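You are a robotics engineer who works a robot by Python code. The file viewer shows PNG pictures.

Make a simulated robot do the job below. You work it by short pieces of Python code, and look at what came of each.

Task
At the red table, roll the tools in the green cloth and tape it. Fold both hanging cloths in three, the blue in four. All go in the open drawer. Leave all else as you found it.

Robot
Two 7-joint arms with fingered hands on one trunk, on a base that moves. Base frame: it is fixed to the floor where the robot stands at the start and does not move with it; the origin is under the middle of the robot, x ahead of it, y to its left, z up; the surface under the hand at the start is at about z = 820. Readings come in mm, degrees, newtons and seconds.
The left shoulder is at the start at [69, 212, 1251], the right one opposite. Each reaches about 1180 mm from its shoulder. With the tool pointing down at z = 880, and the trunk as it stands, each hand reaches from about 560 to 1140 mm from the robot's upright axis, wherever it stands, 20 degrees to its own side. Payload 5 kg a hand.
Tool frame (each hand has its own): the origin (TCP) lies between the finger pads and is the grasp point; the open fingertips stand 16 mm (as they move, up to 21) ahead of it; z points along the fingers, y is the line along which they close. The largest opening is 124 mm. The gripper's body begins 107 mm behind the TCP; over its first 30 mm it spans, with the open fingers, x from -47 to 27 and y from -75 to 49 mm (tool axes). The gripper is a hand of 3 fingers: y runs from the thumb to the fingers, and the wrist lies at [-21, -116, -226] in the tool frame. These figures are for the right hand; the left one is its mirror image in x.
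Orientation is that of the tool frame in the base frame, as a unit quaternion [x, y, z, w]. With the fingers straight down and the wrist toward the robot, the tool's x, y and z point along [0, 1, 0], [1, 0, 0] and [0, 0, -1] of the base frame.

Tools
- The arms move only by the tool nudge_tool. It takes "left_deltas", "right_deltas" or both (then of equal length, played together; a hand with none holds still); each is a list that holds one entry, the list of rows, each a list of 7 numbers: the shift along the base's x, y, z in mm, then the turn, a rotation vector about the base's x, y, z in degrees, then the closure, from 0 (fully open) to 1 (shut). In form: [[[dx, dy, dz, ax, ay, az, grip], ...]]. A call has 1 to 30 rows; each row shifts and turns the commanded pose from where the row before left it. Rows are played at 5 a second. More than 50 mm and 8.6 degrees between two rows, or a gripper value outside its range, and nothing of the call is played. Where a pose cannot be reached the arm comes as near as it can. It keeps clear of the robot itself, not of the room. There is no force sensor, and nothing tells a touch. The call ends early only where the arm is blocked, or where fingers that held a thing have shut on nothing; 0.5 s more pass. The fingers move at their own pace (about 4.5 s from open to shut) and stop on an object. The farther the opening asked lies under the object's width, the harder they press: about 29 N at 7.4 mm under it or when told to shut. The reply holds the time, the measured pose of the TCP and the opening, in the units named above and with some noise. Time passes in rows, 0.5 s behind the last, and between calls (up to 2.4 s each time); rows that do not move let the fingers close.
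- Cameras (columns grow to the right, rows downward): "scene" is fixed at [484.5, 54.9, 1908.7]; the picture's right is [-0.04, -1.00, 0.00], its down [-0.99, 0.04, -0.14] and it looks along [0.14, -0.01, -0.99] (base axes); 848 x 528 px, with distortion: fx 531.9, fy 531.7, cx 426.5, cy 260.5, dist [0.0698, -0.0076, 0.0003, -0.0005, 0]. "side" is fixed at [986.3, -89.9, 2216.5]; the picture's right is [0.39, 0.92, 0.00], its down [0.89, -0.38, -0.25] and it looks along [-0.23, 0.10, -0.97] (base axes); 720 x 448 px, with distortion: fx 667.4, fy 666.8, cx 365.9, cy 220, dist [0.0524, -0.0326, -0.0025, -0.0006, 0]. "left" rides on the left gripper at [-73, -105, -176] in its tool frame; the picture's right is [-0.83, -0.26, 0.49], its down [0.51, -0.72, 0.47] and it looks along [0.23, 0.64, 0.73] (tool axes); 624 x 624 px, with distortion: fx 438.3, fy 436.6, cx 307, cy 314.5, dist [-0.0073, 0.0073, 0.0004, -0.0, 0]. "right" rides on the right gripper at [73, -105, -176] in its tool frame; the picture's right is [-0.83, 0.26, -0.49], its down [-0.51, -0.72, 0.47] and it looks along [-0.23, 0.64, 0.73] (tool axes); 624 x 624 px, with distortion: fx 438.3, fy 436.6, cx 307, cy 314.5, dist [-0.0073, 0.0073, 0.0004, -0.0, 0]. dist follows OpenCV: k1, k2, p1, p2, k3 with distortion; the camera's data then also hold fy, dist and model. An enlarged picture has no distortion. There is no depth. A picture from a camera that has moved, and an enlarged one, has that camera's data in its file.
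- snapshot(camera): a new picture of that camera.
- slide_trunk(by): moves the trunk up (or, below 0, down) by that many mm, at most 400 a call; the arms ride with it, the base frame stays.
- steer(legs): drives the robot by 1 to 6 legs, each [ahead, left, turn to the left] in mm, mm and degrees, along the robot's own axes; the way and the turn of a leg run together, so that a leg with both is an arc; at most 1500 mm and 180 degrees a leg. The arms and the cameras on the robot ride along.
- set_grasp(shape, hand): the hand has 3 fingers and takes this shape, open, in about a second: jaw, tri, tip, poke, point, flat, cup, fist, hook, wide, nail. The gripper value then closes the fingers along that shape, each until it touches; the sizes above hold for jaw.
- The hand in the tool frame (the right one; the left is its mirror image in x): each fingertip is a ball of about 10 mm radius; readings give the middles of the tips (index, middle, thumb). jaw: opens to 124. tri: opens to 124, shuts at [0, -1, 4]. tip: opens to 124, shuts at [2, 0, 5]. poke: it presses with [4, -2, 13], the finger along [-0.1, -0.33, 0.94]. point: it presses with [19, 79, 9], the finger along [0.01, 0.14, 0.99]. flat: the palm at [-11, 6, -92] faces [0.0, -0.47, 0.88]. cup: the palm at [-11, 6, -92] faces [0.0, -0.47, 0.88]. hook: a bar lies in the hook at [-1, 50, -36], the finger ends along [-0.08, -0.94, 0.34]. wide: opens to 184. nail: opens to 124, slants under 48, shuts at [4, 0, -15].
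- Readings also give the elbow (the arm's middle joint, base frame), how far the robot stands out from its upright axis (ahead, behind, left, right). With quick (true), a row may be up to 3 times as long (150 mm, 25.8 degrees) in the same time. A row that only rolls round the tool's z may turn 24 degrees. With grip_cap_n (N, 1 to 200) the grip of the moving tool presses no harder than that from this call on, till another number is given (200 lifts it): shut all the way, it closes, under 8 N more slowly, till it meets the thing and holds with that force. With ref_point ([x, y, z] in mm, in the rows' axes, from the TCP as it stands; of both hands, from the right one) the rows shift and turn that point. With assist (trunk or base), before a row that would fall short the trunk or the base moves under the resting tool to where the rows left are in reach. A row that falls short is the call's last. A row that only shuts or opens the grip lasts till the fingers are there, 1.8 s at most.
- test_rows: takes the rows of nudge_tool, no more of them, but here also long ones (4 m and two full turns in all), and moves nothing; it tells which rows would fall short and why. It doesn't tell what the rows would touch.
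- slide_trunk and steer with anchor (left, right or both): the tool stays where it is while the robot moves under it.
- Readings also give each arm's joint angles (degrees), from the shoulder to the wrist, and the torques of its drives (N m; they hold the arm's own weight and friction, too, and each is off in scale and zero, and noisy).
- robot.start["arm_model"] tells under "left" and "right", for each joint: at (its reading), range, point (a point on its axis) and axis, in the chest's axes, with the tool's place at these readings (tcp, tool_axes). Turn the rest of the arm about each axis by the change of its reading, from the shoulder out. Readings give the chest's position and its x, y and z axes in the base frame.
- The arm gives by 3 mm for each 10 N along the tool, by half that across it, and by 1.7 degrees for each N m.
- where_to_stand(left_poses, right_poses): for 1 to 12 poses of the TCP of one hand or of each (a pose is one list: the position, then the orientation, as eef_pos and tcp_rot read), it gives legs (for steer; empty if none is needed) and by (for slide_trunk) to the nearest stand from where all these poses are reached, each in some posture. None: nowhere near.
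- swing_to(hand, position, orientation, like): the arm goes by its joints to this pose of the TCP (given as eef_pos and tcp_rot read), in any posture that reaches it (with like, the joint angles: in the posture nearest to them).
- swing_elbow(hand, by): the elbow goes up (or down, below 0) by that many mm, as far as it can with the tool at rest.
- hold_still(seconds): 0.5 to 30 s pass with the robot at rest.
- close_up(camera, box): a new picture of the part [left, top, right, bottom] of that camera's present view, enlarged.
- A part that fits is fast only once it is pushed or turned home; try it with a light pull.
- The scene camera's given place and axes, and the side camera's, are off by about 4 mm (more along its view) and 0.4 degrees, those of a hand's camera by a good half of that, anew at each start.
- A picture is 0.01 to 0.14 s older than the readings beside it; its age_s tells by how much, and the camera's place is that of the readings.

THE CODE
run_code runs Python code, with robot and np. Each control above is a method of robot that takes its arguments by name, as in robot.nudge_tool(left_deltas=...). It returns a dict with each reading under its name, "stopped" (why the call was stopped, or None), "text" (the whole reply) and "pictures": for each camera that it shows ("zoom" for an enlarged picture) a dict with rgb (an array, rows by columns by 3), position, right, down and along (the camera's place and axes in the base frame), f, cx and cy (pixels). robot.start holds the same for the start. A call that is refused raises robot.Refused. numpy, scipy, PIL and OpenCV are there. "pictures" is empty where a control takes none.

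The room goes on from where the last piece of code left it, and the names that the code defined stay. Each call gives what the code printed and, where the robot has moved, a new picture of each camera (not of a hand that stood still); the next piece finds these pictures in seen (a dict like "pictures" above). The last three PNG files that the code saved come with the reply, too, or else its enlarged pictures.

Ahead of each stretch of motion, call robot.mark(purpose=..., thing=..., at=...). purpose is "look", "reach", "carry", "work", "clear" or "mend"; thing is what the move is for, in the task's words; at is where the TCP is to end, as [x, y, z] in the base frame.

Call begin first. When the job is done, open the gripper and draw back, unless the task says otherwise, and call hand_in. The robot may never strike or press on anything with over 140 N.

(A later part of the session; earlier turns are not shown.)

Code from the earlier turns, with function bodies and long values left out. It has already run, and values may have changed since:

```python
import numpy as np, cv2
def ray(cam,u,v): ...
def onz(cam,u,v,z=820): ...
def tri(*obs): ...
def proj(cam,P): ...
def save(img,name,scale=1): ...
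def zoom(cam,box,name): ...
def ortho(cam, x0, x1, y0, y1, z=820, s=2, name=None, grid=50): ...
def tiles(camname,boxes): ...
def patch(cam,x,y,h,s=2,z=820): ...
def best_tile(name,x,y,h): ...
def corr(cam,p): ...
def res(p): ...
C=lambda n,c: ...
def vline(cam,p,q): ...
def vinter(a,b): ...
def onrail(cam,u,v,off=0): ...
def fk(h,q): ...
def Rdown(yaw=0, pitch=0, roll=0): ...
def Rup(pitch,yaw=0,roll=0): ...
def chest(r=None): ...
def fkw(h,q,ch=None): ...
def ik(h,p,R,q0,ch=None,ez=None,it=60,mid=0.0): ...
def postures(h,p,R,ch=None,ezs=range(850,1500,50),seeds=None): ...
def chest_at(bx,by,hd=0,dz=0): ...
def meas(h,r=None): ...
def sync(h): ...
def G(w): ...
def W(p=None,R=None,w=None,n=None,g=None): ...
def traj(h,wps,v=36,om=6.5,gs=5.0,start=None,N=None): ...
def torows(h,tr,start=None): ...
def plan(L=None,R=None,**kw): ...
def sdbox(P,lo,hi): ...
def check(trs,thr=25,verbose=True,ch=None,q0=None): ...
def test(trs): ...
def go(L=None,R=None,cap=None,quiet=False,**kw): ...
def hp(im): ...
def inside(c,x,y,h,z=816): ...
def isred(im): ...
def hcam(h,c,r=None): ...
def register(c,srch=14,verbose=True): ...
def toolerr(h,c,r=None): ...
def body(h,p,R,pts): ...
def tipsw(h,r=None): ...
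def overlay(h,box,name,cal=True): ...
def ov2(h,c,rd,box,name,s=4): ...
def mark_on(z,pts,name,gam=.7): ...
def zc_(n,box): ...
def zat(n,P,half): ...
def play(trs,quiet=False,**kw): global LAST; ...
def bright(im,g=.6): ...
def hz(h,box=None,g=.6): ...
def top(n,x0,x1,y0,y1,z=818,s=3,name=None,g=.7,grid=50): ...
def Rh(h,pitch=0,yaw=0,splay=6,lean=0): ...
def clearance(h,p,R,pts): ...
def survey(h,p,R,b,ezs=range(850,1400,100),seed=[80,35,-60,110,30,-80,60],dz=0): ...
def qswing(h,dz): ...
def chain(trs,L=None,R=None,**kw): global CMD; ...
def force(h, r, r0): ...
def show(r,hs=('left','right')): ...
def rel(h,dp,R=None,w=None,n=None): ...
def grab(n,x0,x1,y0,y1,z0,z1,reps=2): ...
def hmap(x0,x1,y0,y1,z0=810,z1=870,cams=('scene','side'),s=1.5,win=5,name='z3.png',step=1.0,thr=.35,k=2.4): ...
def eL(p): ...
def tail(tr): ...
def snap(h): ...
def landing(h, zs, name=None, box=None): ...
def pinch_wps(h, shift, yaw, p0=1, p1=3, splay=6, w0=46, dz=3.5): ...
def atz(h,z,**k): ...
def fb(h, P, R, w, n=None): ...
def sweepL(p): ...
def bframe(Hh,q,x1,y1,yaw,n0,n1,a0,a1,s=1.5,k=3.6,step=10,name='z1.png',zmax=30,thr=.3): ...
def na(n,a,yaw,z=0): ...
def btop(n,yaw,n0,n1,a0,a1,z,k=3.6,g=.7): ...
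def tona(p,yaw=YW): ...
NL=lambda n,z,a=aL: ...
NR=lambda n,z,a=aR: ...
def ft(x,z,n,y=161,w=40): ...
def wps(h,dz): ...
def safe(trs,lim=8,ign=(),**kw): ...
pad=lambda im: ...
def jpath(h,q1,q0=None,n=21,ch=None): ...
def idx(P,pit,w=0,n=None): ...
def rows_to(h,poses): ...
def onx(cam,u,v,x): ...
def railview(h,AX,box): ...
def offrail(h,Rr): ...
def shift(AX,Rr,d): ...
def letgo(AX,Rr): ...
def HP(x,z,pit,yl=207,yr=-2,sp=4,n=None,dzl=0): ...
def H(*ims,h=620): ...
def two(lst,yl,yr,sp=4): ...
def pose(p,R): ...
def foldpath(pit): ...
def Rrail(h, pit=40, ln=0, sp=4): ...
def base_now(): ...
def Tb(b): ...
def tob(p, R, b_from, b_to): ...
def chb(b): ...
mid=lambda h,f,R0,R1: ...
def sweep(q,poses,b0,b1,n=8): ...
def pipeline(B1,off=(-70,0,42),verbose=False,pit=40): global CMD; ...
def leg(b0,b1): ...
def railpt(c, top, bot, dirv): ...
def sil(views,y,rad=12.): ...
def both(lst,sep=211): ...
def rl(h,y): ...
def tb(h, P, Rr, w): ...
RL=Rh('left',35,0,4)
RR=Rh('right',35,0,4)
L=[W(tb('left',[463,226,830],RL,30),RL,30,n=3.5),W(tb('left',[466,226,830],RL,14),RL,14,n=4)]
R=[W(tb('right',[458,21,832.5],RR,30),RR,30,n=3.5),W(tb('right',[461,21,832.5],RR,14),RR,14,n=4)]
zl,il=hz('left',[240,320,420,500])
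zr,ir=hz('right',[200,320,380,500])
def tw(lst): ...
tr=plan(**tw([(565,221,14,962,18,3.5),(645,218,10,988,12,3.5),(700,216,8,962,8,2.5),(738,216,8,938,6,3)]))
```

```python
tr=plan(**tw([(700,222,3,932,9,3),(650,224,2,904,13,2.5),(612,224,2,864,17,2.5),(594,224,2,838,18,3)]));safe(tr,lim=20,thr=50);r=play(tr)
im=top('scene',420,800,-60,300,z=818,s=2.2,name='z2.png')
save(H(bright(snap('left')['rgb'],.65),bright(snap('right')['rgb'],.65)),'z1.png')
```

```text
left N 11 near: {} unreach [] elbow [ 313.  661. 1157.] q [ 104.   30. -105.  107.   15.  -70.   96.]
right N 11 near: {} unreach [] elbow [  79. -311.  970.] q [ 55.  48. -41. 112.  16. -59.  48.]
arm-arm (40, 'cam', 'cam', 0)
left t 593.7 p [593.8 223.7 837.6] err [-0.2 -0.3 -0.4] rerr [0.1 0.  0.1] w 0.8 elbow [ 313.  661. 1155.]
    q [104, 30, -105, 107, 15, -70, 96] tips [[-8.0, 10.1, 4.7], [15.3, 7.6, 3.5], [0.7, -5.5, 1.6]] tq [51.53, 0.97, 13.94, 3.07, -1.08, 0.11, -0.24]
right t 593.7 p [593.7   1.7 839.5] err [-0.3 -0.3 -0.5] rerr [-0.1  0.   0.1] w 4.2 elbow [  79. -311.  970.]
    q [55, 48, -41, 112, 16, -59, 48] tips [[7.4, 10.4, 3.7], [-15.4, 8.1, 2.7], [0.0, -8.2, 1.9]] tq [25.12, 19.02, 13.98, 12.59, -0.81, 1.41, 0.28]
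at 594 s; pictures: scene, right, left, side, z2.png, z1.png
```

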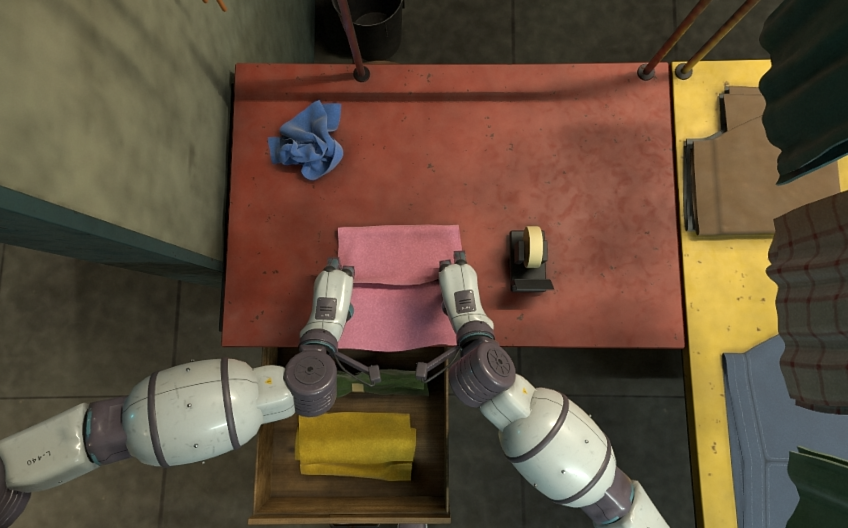

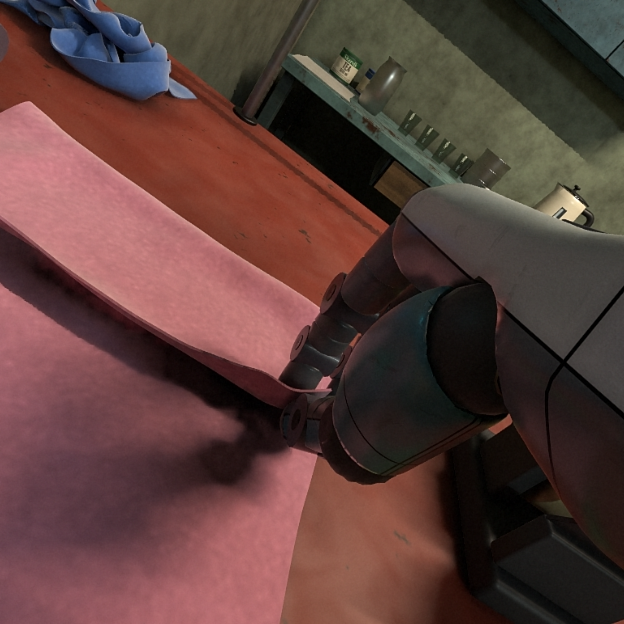

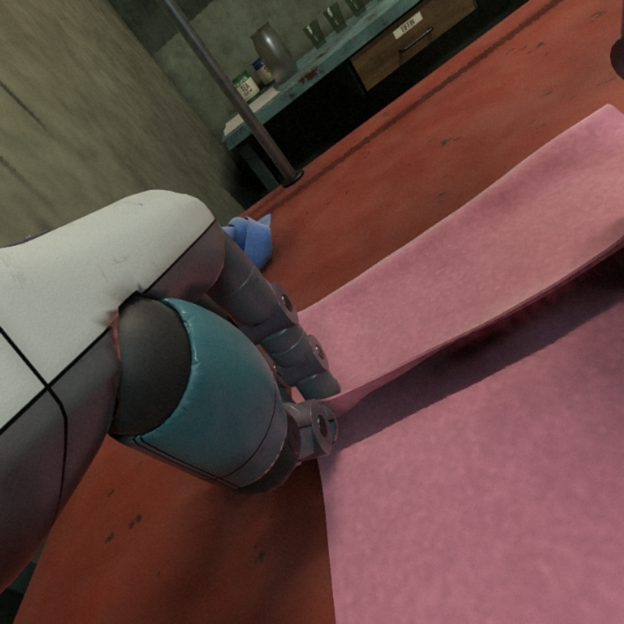

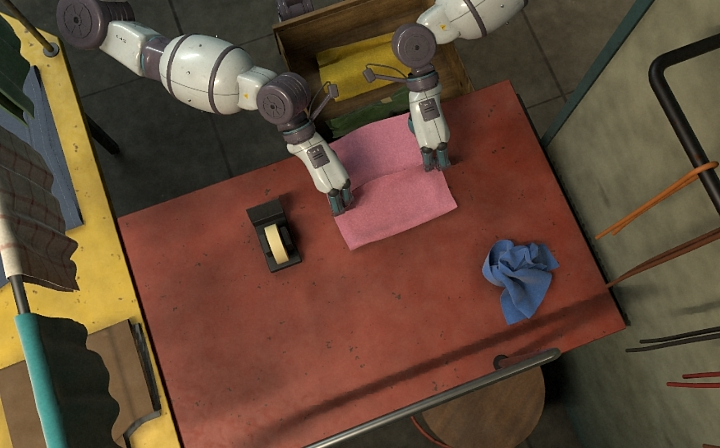

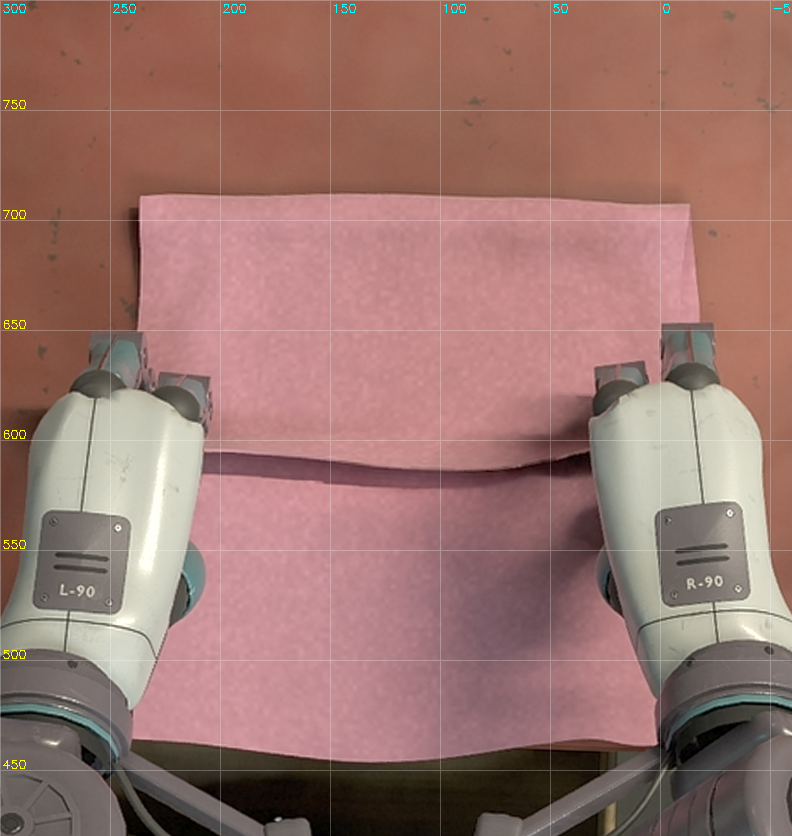

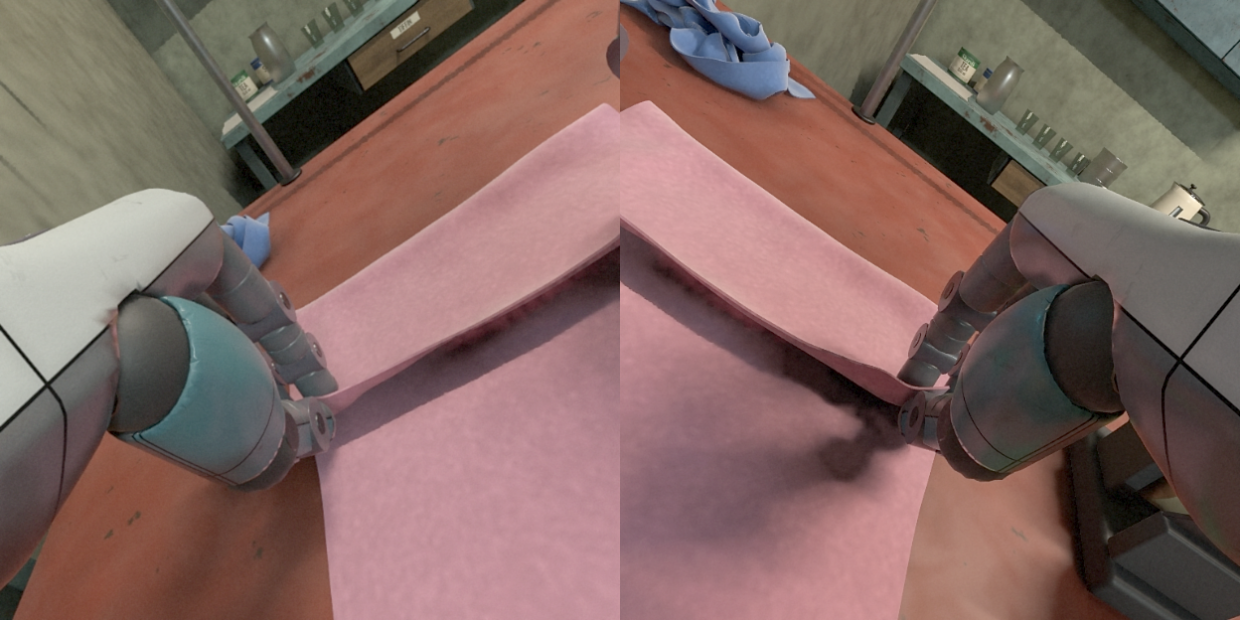

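```python
robot.mark(purpose='clear',thing='pink cloth',at=[570,3,865])
def rl(h,y,z): return [W([592,y,z],None,0,n=1),W([581,y,z+1],Rh(h,8,0,4),20,n=4),W([562,y,z+3],Rh(h,0,0,4),30,n=3),W([566,y,z+32],None,36,n=3)]
tr=plan(L=rl('left',224,835),R=rl('right',2,838));safe(tr,lim=20,ign=('table',));r=play(tr,quiet=True)
robot.mark(purpose='reach',thing='pink cloth, its folded far edge',at=[692,7,834])
tr=plan(L=[W([640,222,872],None),W([693,221,852],Rh('left',-2.5,0,4),36)],R=[W([640,5,874],None),W([689,7,855],Rh('right',-1.5,0,4),36)],v=30);safe(tr,lim=20,thr=50);r=play(tr)
zl,il=landing('left',815);zr,ir=landing('right',818);save(np.hstack([il,ir]),'z1.png')
Hh,q,im=hmap(440,740,-40,270,k=3,win=2.5,thr=.3,z0=808,z1=848,name='z3.png')
```

```text
left N 11 near: {} unreach [] elbow [ 320.  663. 1198.] q [ 109.   30. -102.  106.   42.  -69.   84.]
right N 11 near: {} unreach [] elbow [ 123. -310. 1004.] q [ 64.  48. -43. 110.  37. -76.  41.]
arm-arm (51, 'cam', 'cam', 0)
left N 6 near: {} unreach [] elbow [ 344.  602. 1195.] q [ 109.   23. -101.   81.   53.  -59.   69.]
right N 6 near: {} unreach [] elbow [ 203. -241. 1007.] q [ 74.  37. -45.  88.  39. -72.  31.]
arm-arm (43, 'cam', 'cam', 5)
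left t 598.2 p [691.9 220.7 853.1] err [-1.1 -0.3  1.1] rerr [ 0.1  0.3 -0.1] w 33.5 elbow [ 344.  602. 1194.]
    q [109, 23, -101, 81, 53, -60, 69] tips [[-8.8, 27.6, 5.5], [15.7, 28.0, 4.7], [0.0, -28.7, 4.3]] tq [59.8, 0.25, 13.61, 0.36, -0.48, 0.54, -0.32]
right t 598.2 p [688.3   7.6 855.6] err [-0.7  0.6  0.6] rerr [0.2 0.  0.1] w 35.4 elbow [ 203. -239. 1005.]
    q [74, 37, -45, 88, 39, -72, 31] tips [[8.9, 27.6, 3.8], [-16.0, 28.0, 4.6], [-0.4, -29.0, 2.5]] tq [33.72, 11.2, 12.62, 11.96, -0.5, 1.4, 0.19]
at 598 s; pictures: scene, right, left, side, z1.png, z3.png
```

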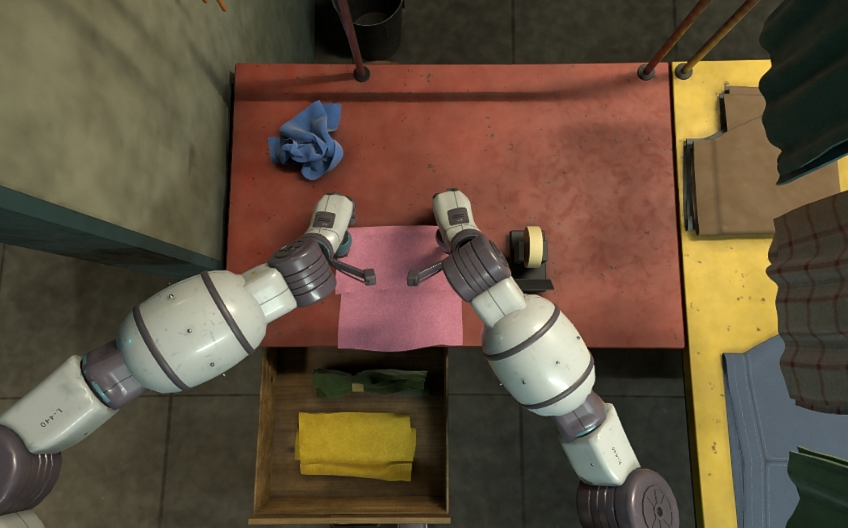

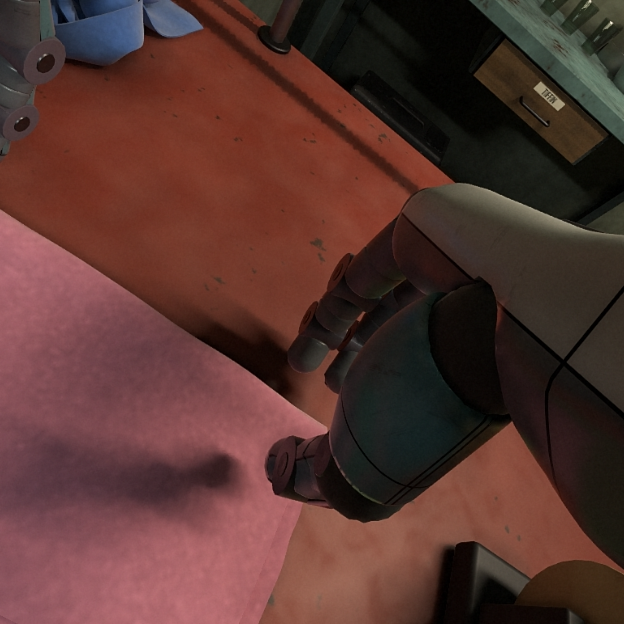

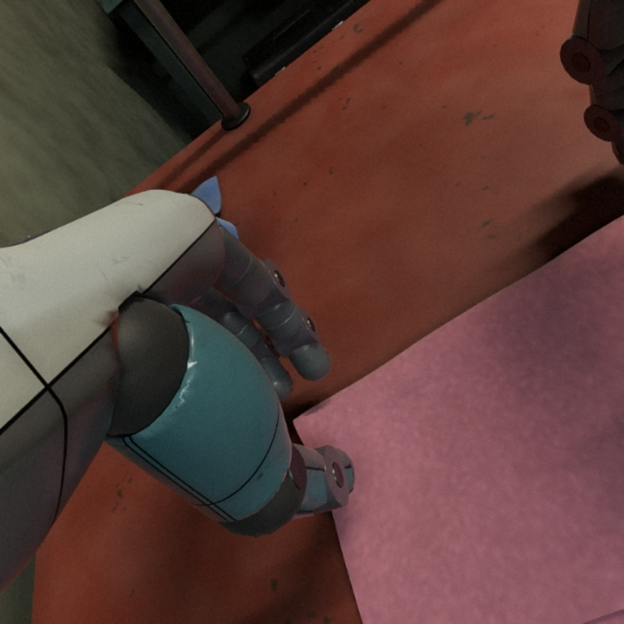

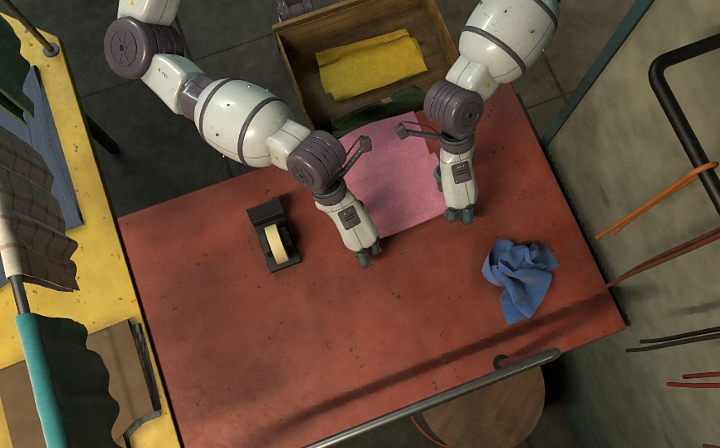

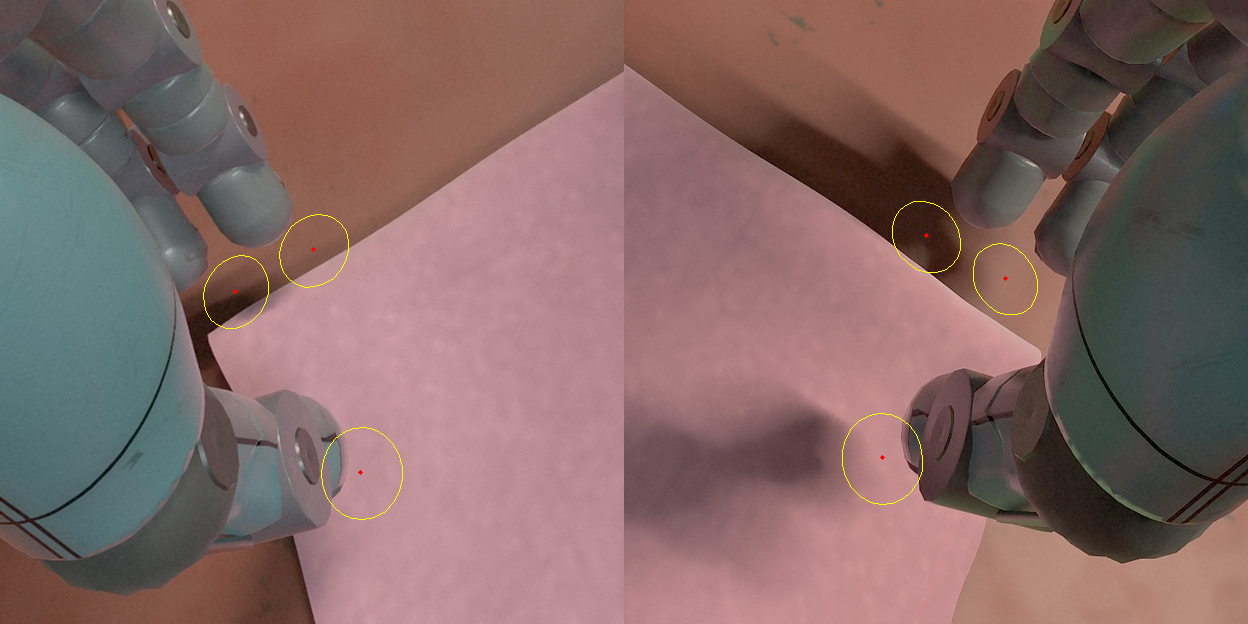

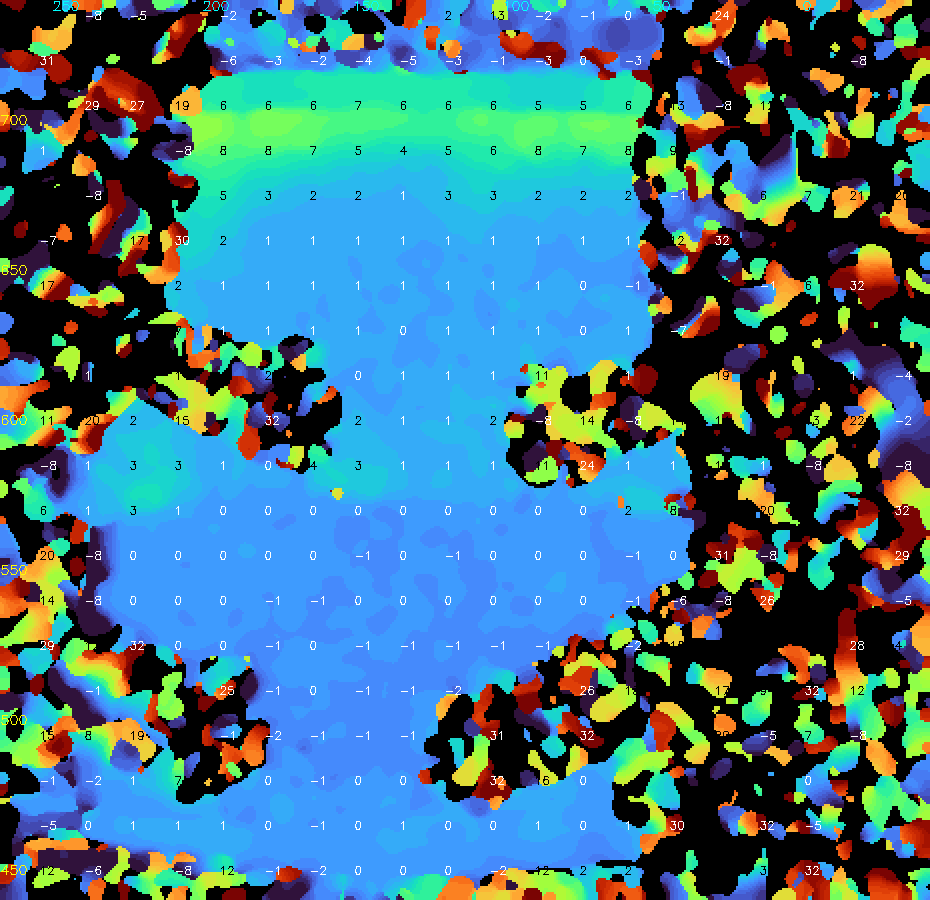

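```python
tr=plan(L=[W([694,219,838],None,n=2),W([694,219,829.8],None,n=2),W(n=1)],R=[W([689,7,841],None,n=2),W([689,7,832.8],None,n=2),W(n=1)]);safe(tr,ign=('table',));r=play(tr)
zl,il=hz('left');zr,ir=hz('right');save(np.hstack([il,ir]),'z1.png')
```

```text
left N 5 near: {} unreach [] elbow [ 343.  596. 1181.] q [ 108.   22. -101.   80.   51.  -58.   69.]
right N 5 near: {} unreach [] elbow [ 199. -237.  997.] q [ 73.  36. -45.  87.  38. -70.  31.]
arm-arm (41, 'cam', 'cam', 1)
left t 599.6 p [693.8 218.9 831.8] err [-0.2 -0.1  2. ] rerr [ 0.1  0.1 -0.1] w 33.8 elbow [ 344.  596. 1183.]
    q [108, 22, -102, 80, 52, -58, 70] tips [[-8.8, 27.6, 5.5], [15.7, 28.0, 4.7], [0.0, -28.7, 4.3]] tq [57.23, 0.26, 12.82, 1.04, -0.19, 0.38, -0.32]
right t 599.6 p [689.    7.4 833.8] err [0.  0.4 1. ] rerr [ 0.2 -0.1  0.1] w 35.4 elbow [ 198. -237.  997.]
    q [72, 36, -45, 87, 38, -70, 30] tips [[8.9, 27.6, 3.8], [-16.0, 28.0, 4.6], [-0.4, -29.0, 2.5]] tq [32.37, 12.52, 12.02, 11.3, -0.26, 0.88, 0.16]
at 600 s; pictures: scene, right, left, side, z1.png
```

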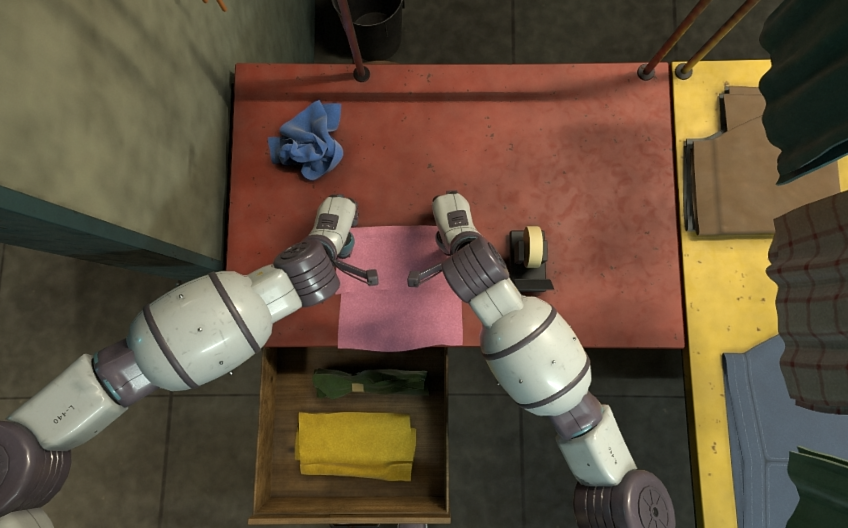

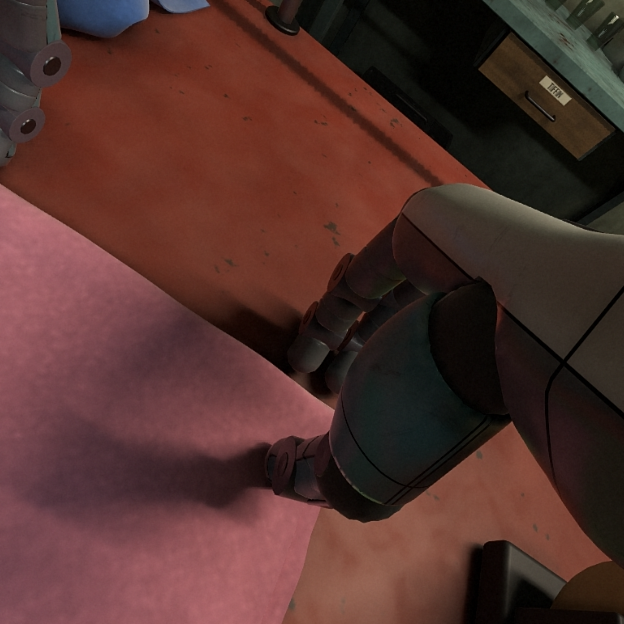

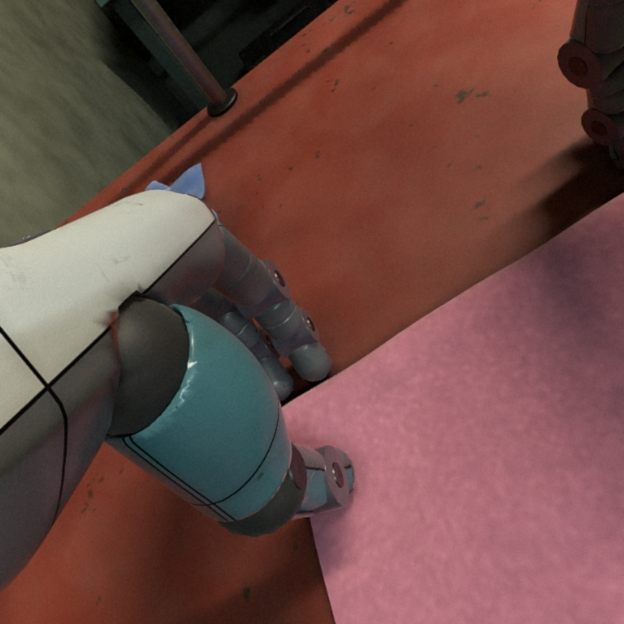

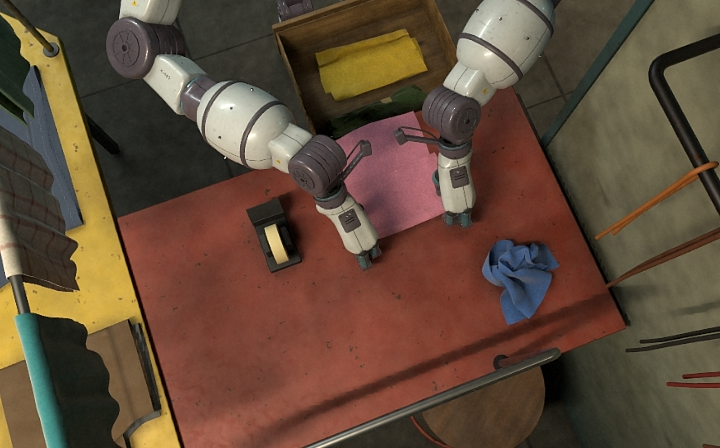

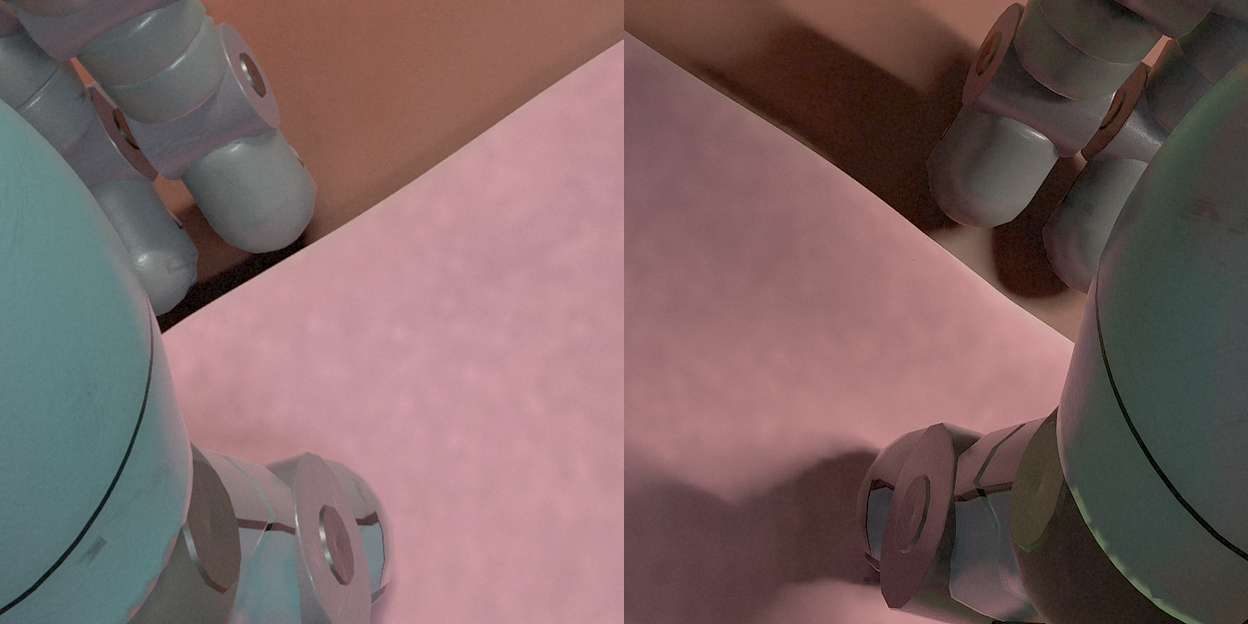

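```python
tr=plan(L=[rel('left',[-4,0,0],Rh('left',-0.5,0,4),20,n=5)],R=[rel('right',[-4,0,-.3],Rh('right',-1,0,4),20,n=5)]);r=play(tr)
zl,il=hz('left');zr,ir=hz('right');save(np.hstack([il,ir]),'z1.png')
```

```text
left t 601.1 p [689.4 218.8 830.7] err [-0.6 -0.2  0.9] rerr [-0.1 -0.  -0.1] w 19.2 elbow [ 342.  603. 1181.]
    q [108, 23, -102, 82, 48, -58, 72] tips [[-9.5, 13.7, 3.1], [15.6, 18.7, 3.5], [-0.8, -8.0, 0.9]] tq [59.25, 0.11, 14.09, 0.36, -0.42, 0.52, -0.35]
right t 601.1 p [684.8   7.4 832.7] err [-0.2  0.4  0.2] rerr [ 0.1 -0.   0.1] w 19.5 elbow [ 194. -240.  995.]
    q [72, 37, -45, 88, 37, -70, 31] tips [[9.6, 13.1, 3.6], [-15.9, 18.3, 2.3], [1.7, -10.3, 0.8]] tq [33.39, 12.65, 12.59, 11.98, -0.32, 1.31, 0.12]
at 601 s; pictures: scene, right, left, side, z1.png
```

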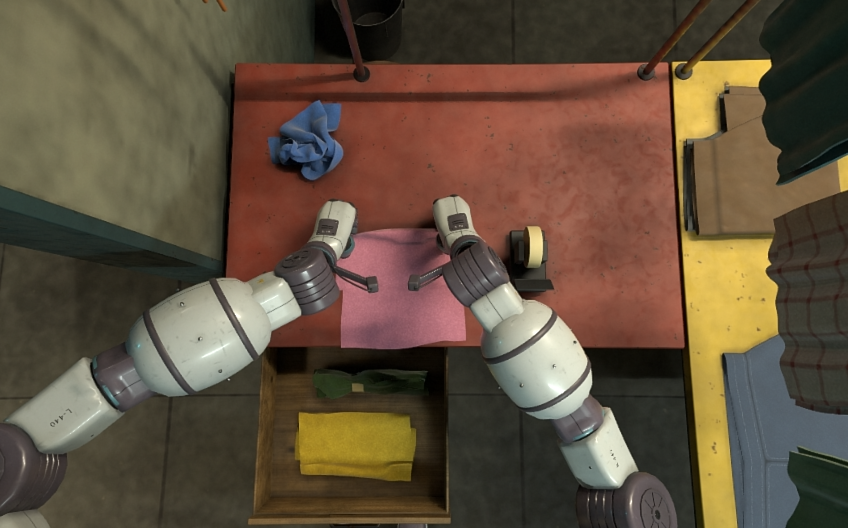

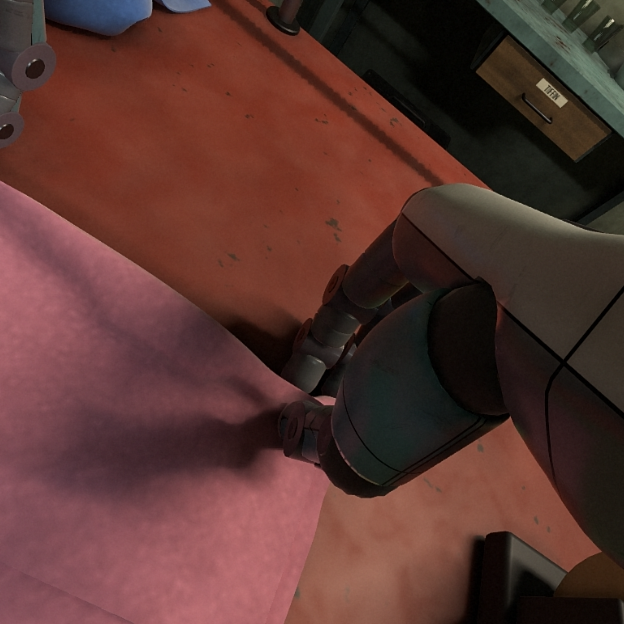

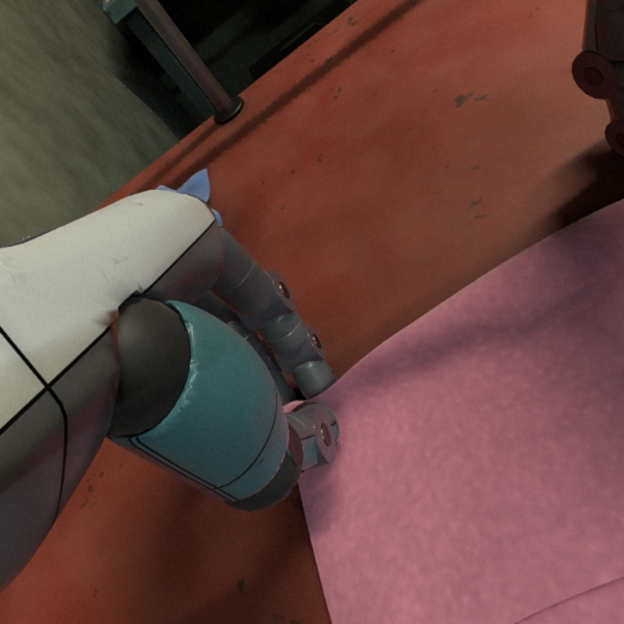

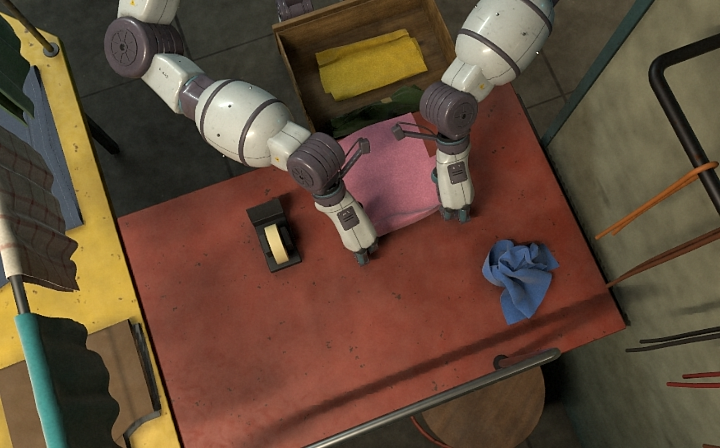

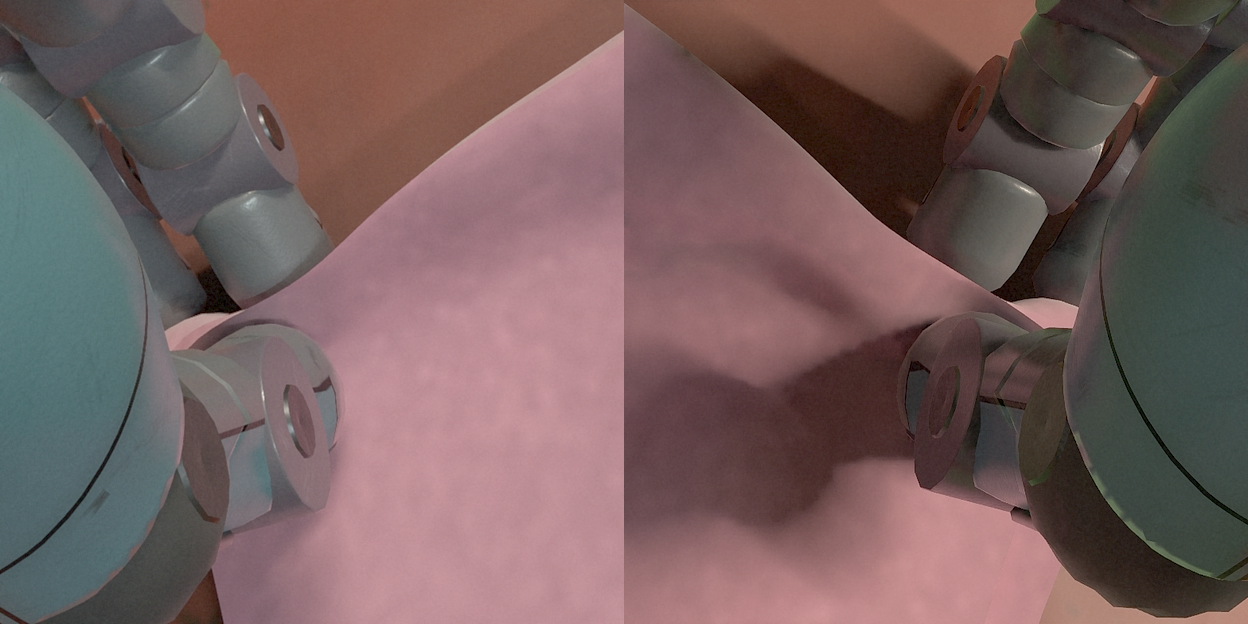

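```python
tr=plan(L=[rel('left',[0,0,0],None,0,n=3),W(n=2)],R=[rel('right',[0,0,0],None,0,n=3),W(n=2)]);r=play(tr,quiet=True);print(r['left_gripper_width'],r['right_gripper_width'])
robot.mark(purpose='carry',thing='pink cloth',at=[215,122,930])
tr=plan(L=[rel('left',[-2,0,12],n=3),rel('left',[-14,0,52],Rh('left',2,0,4),n=3)],R=[rel('right',[-1,0,12],n=3),rel('right',[-9,0,51],Rh('right',2,0,4),n=3)]);r=play(tr)
zl,il=hz('left');zr,ir=hz('right');save(np.hstack([il,ir]),'z1.png')
```

```text
8.6 8.1
left t 604.9 p [676.2 219.  882.2] err [0.2 0.  0.4] rerr [0.2 0.1 0. ] w 8.3 elbow [ 339.  621. 1207.]
    q [111, 25, -101, 89, 47, -62, 75] tips [[-7.8, 10.9, 4.1], [15.7, 12.5, 2.2], [-1.2, -7.8, 1.5]] tq [59.18, -0.51, 15.02, -0.13, -0.5, 0.33, -0.32]
right t 604.9 p [675.2   7.2 882.5] err [-0.8  0.2 -1. ] rerr [-0.   0.1 -0. ] w 3.1 elbow [ 191. -256. 1009.]
    q [73, 39, -44, 94, 37, -72, 33] tips [[9.3, 9.2, 4.3], [-14.8, 8.3, 4.5], [0.5, -7.7, 2.0]] tq [34.2, 13.59, 13.19, 12.09, -0.63, 1.3, 0.26]
at 605 s; pictures: scene, right, left, side, z1.png
```

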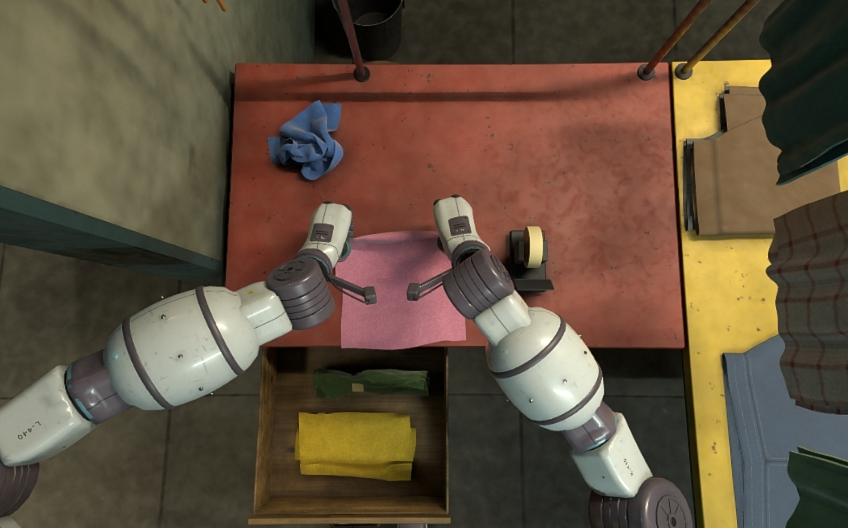

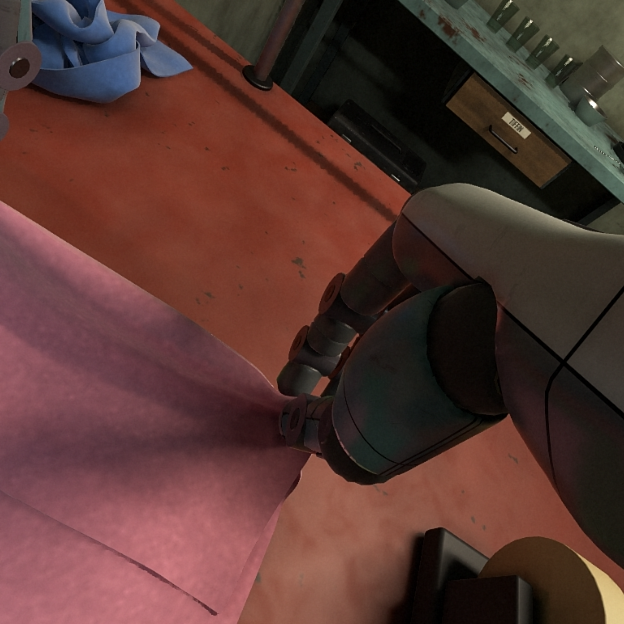

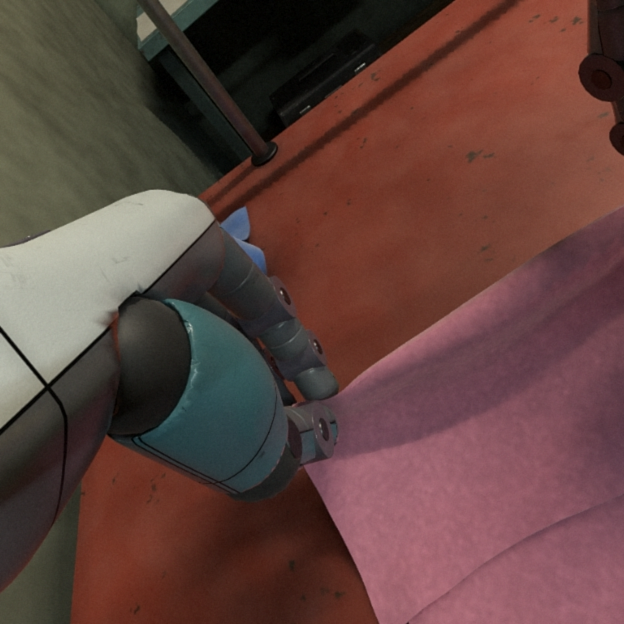

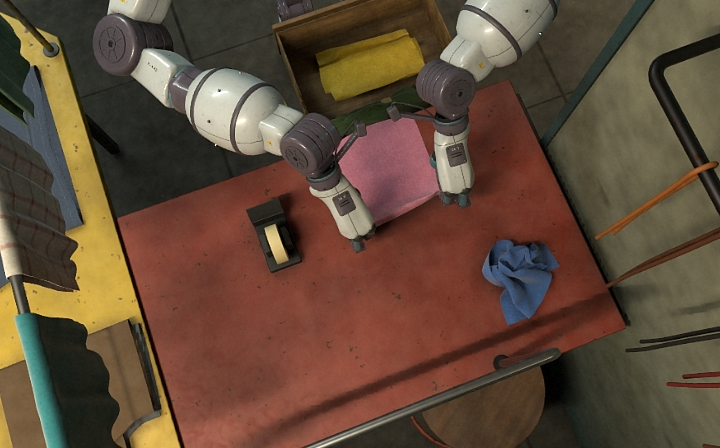

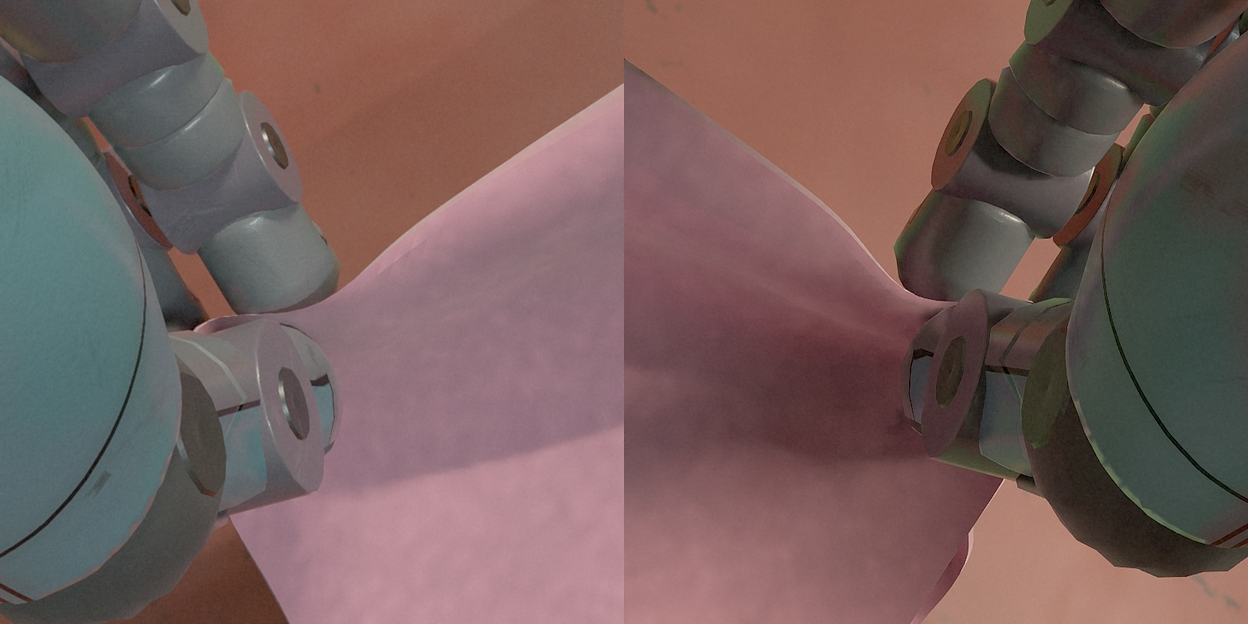

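```python
tr=plan(**two([(640,4,960,4),(590,25,1045,6),(565,70,1090,8),(560,114,1098,8)],219,7),v=26);safe(tr,lim=20,thr=50);r=play(tr)
zl,il=hz('left');zr,ir=hz('right');save(np.hstack([il,ir]),'z1.png')
```

```text
left N 14 near: {} unreach [] elbow [ 245.  771. 1312.] q [126.  46. -95. 118.  54. -74.  75.]
right N 14 near: {} unreach [] elbow [ 244. -237. 1065.] q [ 84.  36. -43. 119.  38. -98.  48.]
arm-arm (41, 'cam', 'cam', 0)
left t 608.4 p [ 559.6  332.6 1098.4] err [-0.4 -0.4  0.4] rerr [-0.   0.3 -0.1] w 8.3 elbow [ 245.  771. 1314.]
    q [126, 46, -95, 118, 54, -74, 75] tips [[-7.8, 10.9, 4.1], [15.7, 12.5, 2.2], [-1.2, -7.8, 1.5]] tq [47.32, -1.97, 14.15, -3.18, -0.77, 0.3, -0.36]
right t 608.4 p [ 559.3  121.3 1099.1] err [-0.7  0.3 -0.9] rerr [-0.1  0.3 -0.3] w 2.1 elbow [ 245. -236. 1064.]
    q [84, 36, -43, 119, 38, -99, 48] tips [[9.3, 9.2, 4.3], [-14.4, 7.6, 2.9], [0.5, -7.7, 2.0]] tq [31.45, 7.58, 12.48, 5.53, -1.06, 1.19, 0.09]
at 608 s; pictures: scene, right, left, side, z1.png
```

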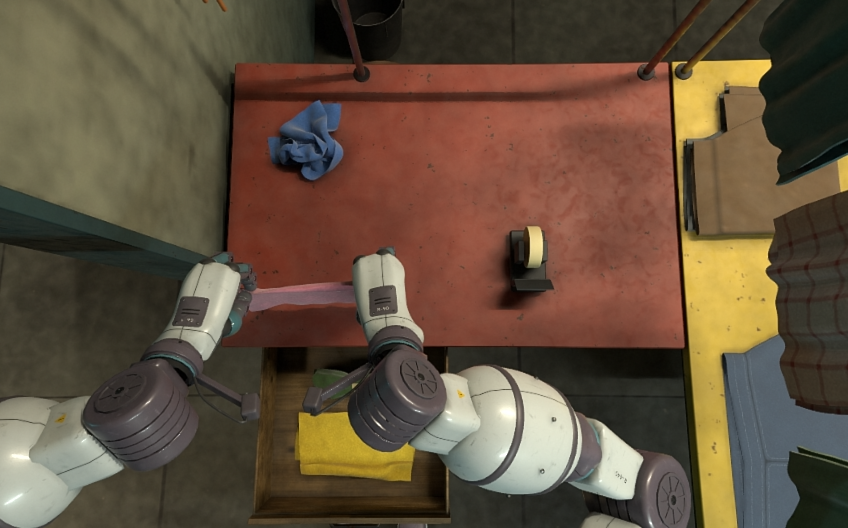

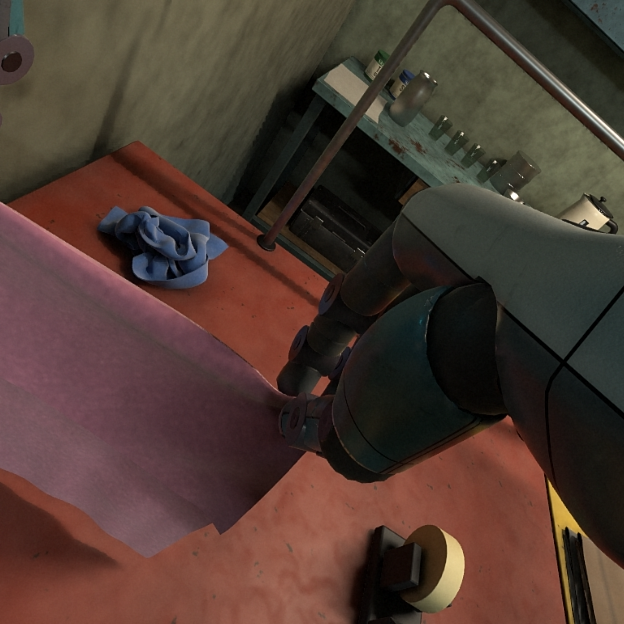

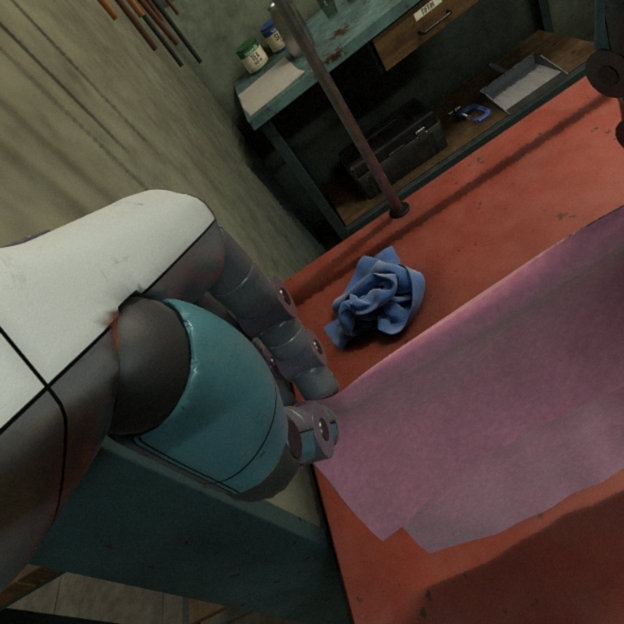

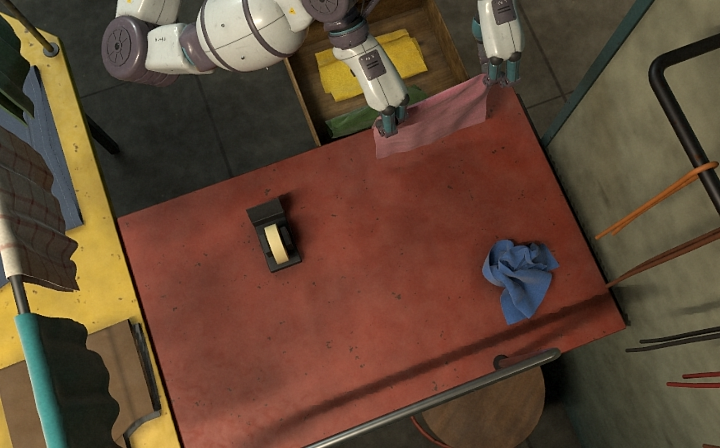

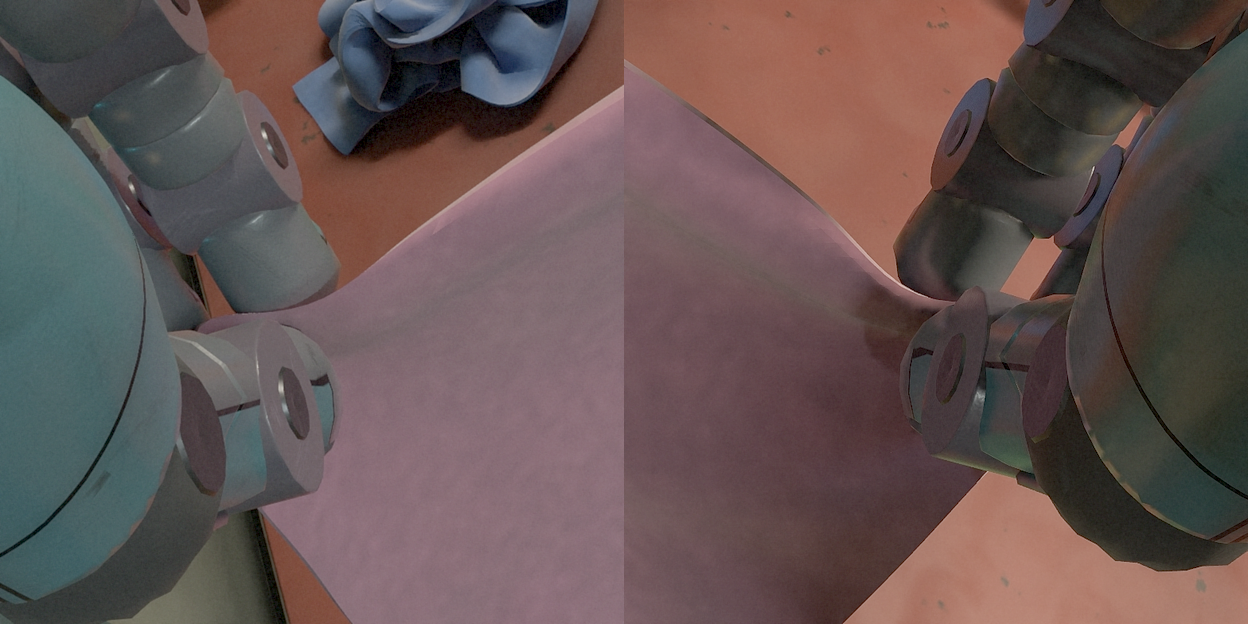

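```python
a=zc_('left',[340,440,524,624]);b=zc_('right',[100,440,284,624]);c=zc_('side',[360,65,520,165]);save(H(bright(a['rgb'],.6),bright(b['rgb'],.6),h=624),'z1.png');save(bright(c['rgb'],.7),'z2.png')
robot.mark(purpose='carry',thing='pink cloth',at=[205,122,925])
r=robot.steer(legs=[[-180,-6,0]]);LAST=r;sync('left');sync('right');show(r);print(base_now())
```

```text
left t 612.1 p [ 377.   327.1 1097.3] err [0. 0. 0.] rerr [0. 0. 0.] w 8.3 elbow [  62.  766. 1313.]
    q [126, 46, -95, 119, 54, -74, 75] tips [[-7.8, 10.9, 4.1], [15.7, 12.5, 2.2], [-1.2, -7.8, 1.5]] tq [46.67, -1.54, 14.18, -2.94, -0.75, 0.38, -0.31]
right t 612.1 p [ 376.6  115.4 1098.7] err [0. 0. 0.] rerr [0. 0. 0.] w 2.1 elbow [  61. -242. 1064.]
    q [84, 36, -43, 119, 37, -99, 48] tips [[9.3, 9.2, 4.3], [-14.4, 7.6, 2.9], [0.5, -7.7, 2.0]] tq [32.25, 7.18, 12.83, 5.79, -1.12, 0.99, 0.1]
[-3.571e+02  2.359e+02 -3.000e-01]
at 612 s; pictures: scene, right, left, side, z1.png, z2.png
```

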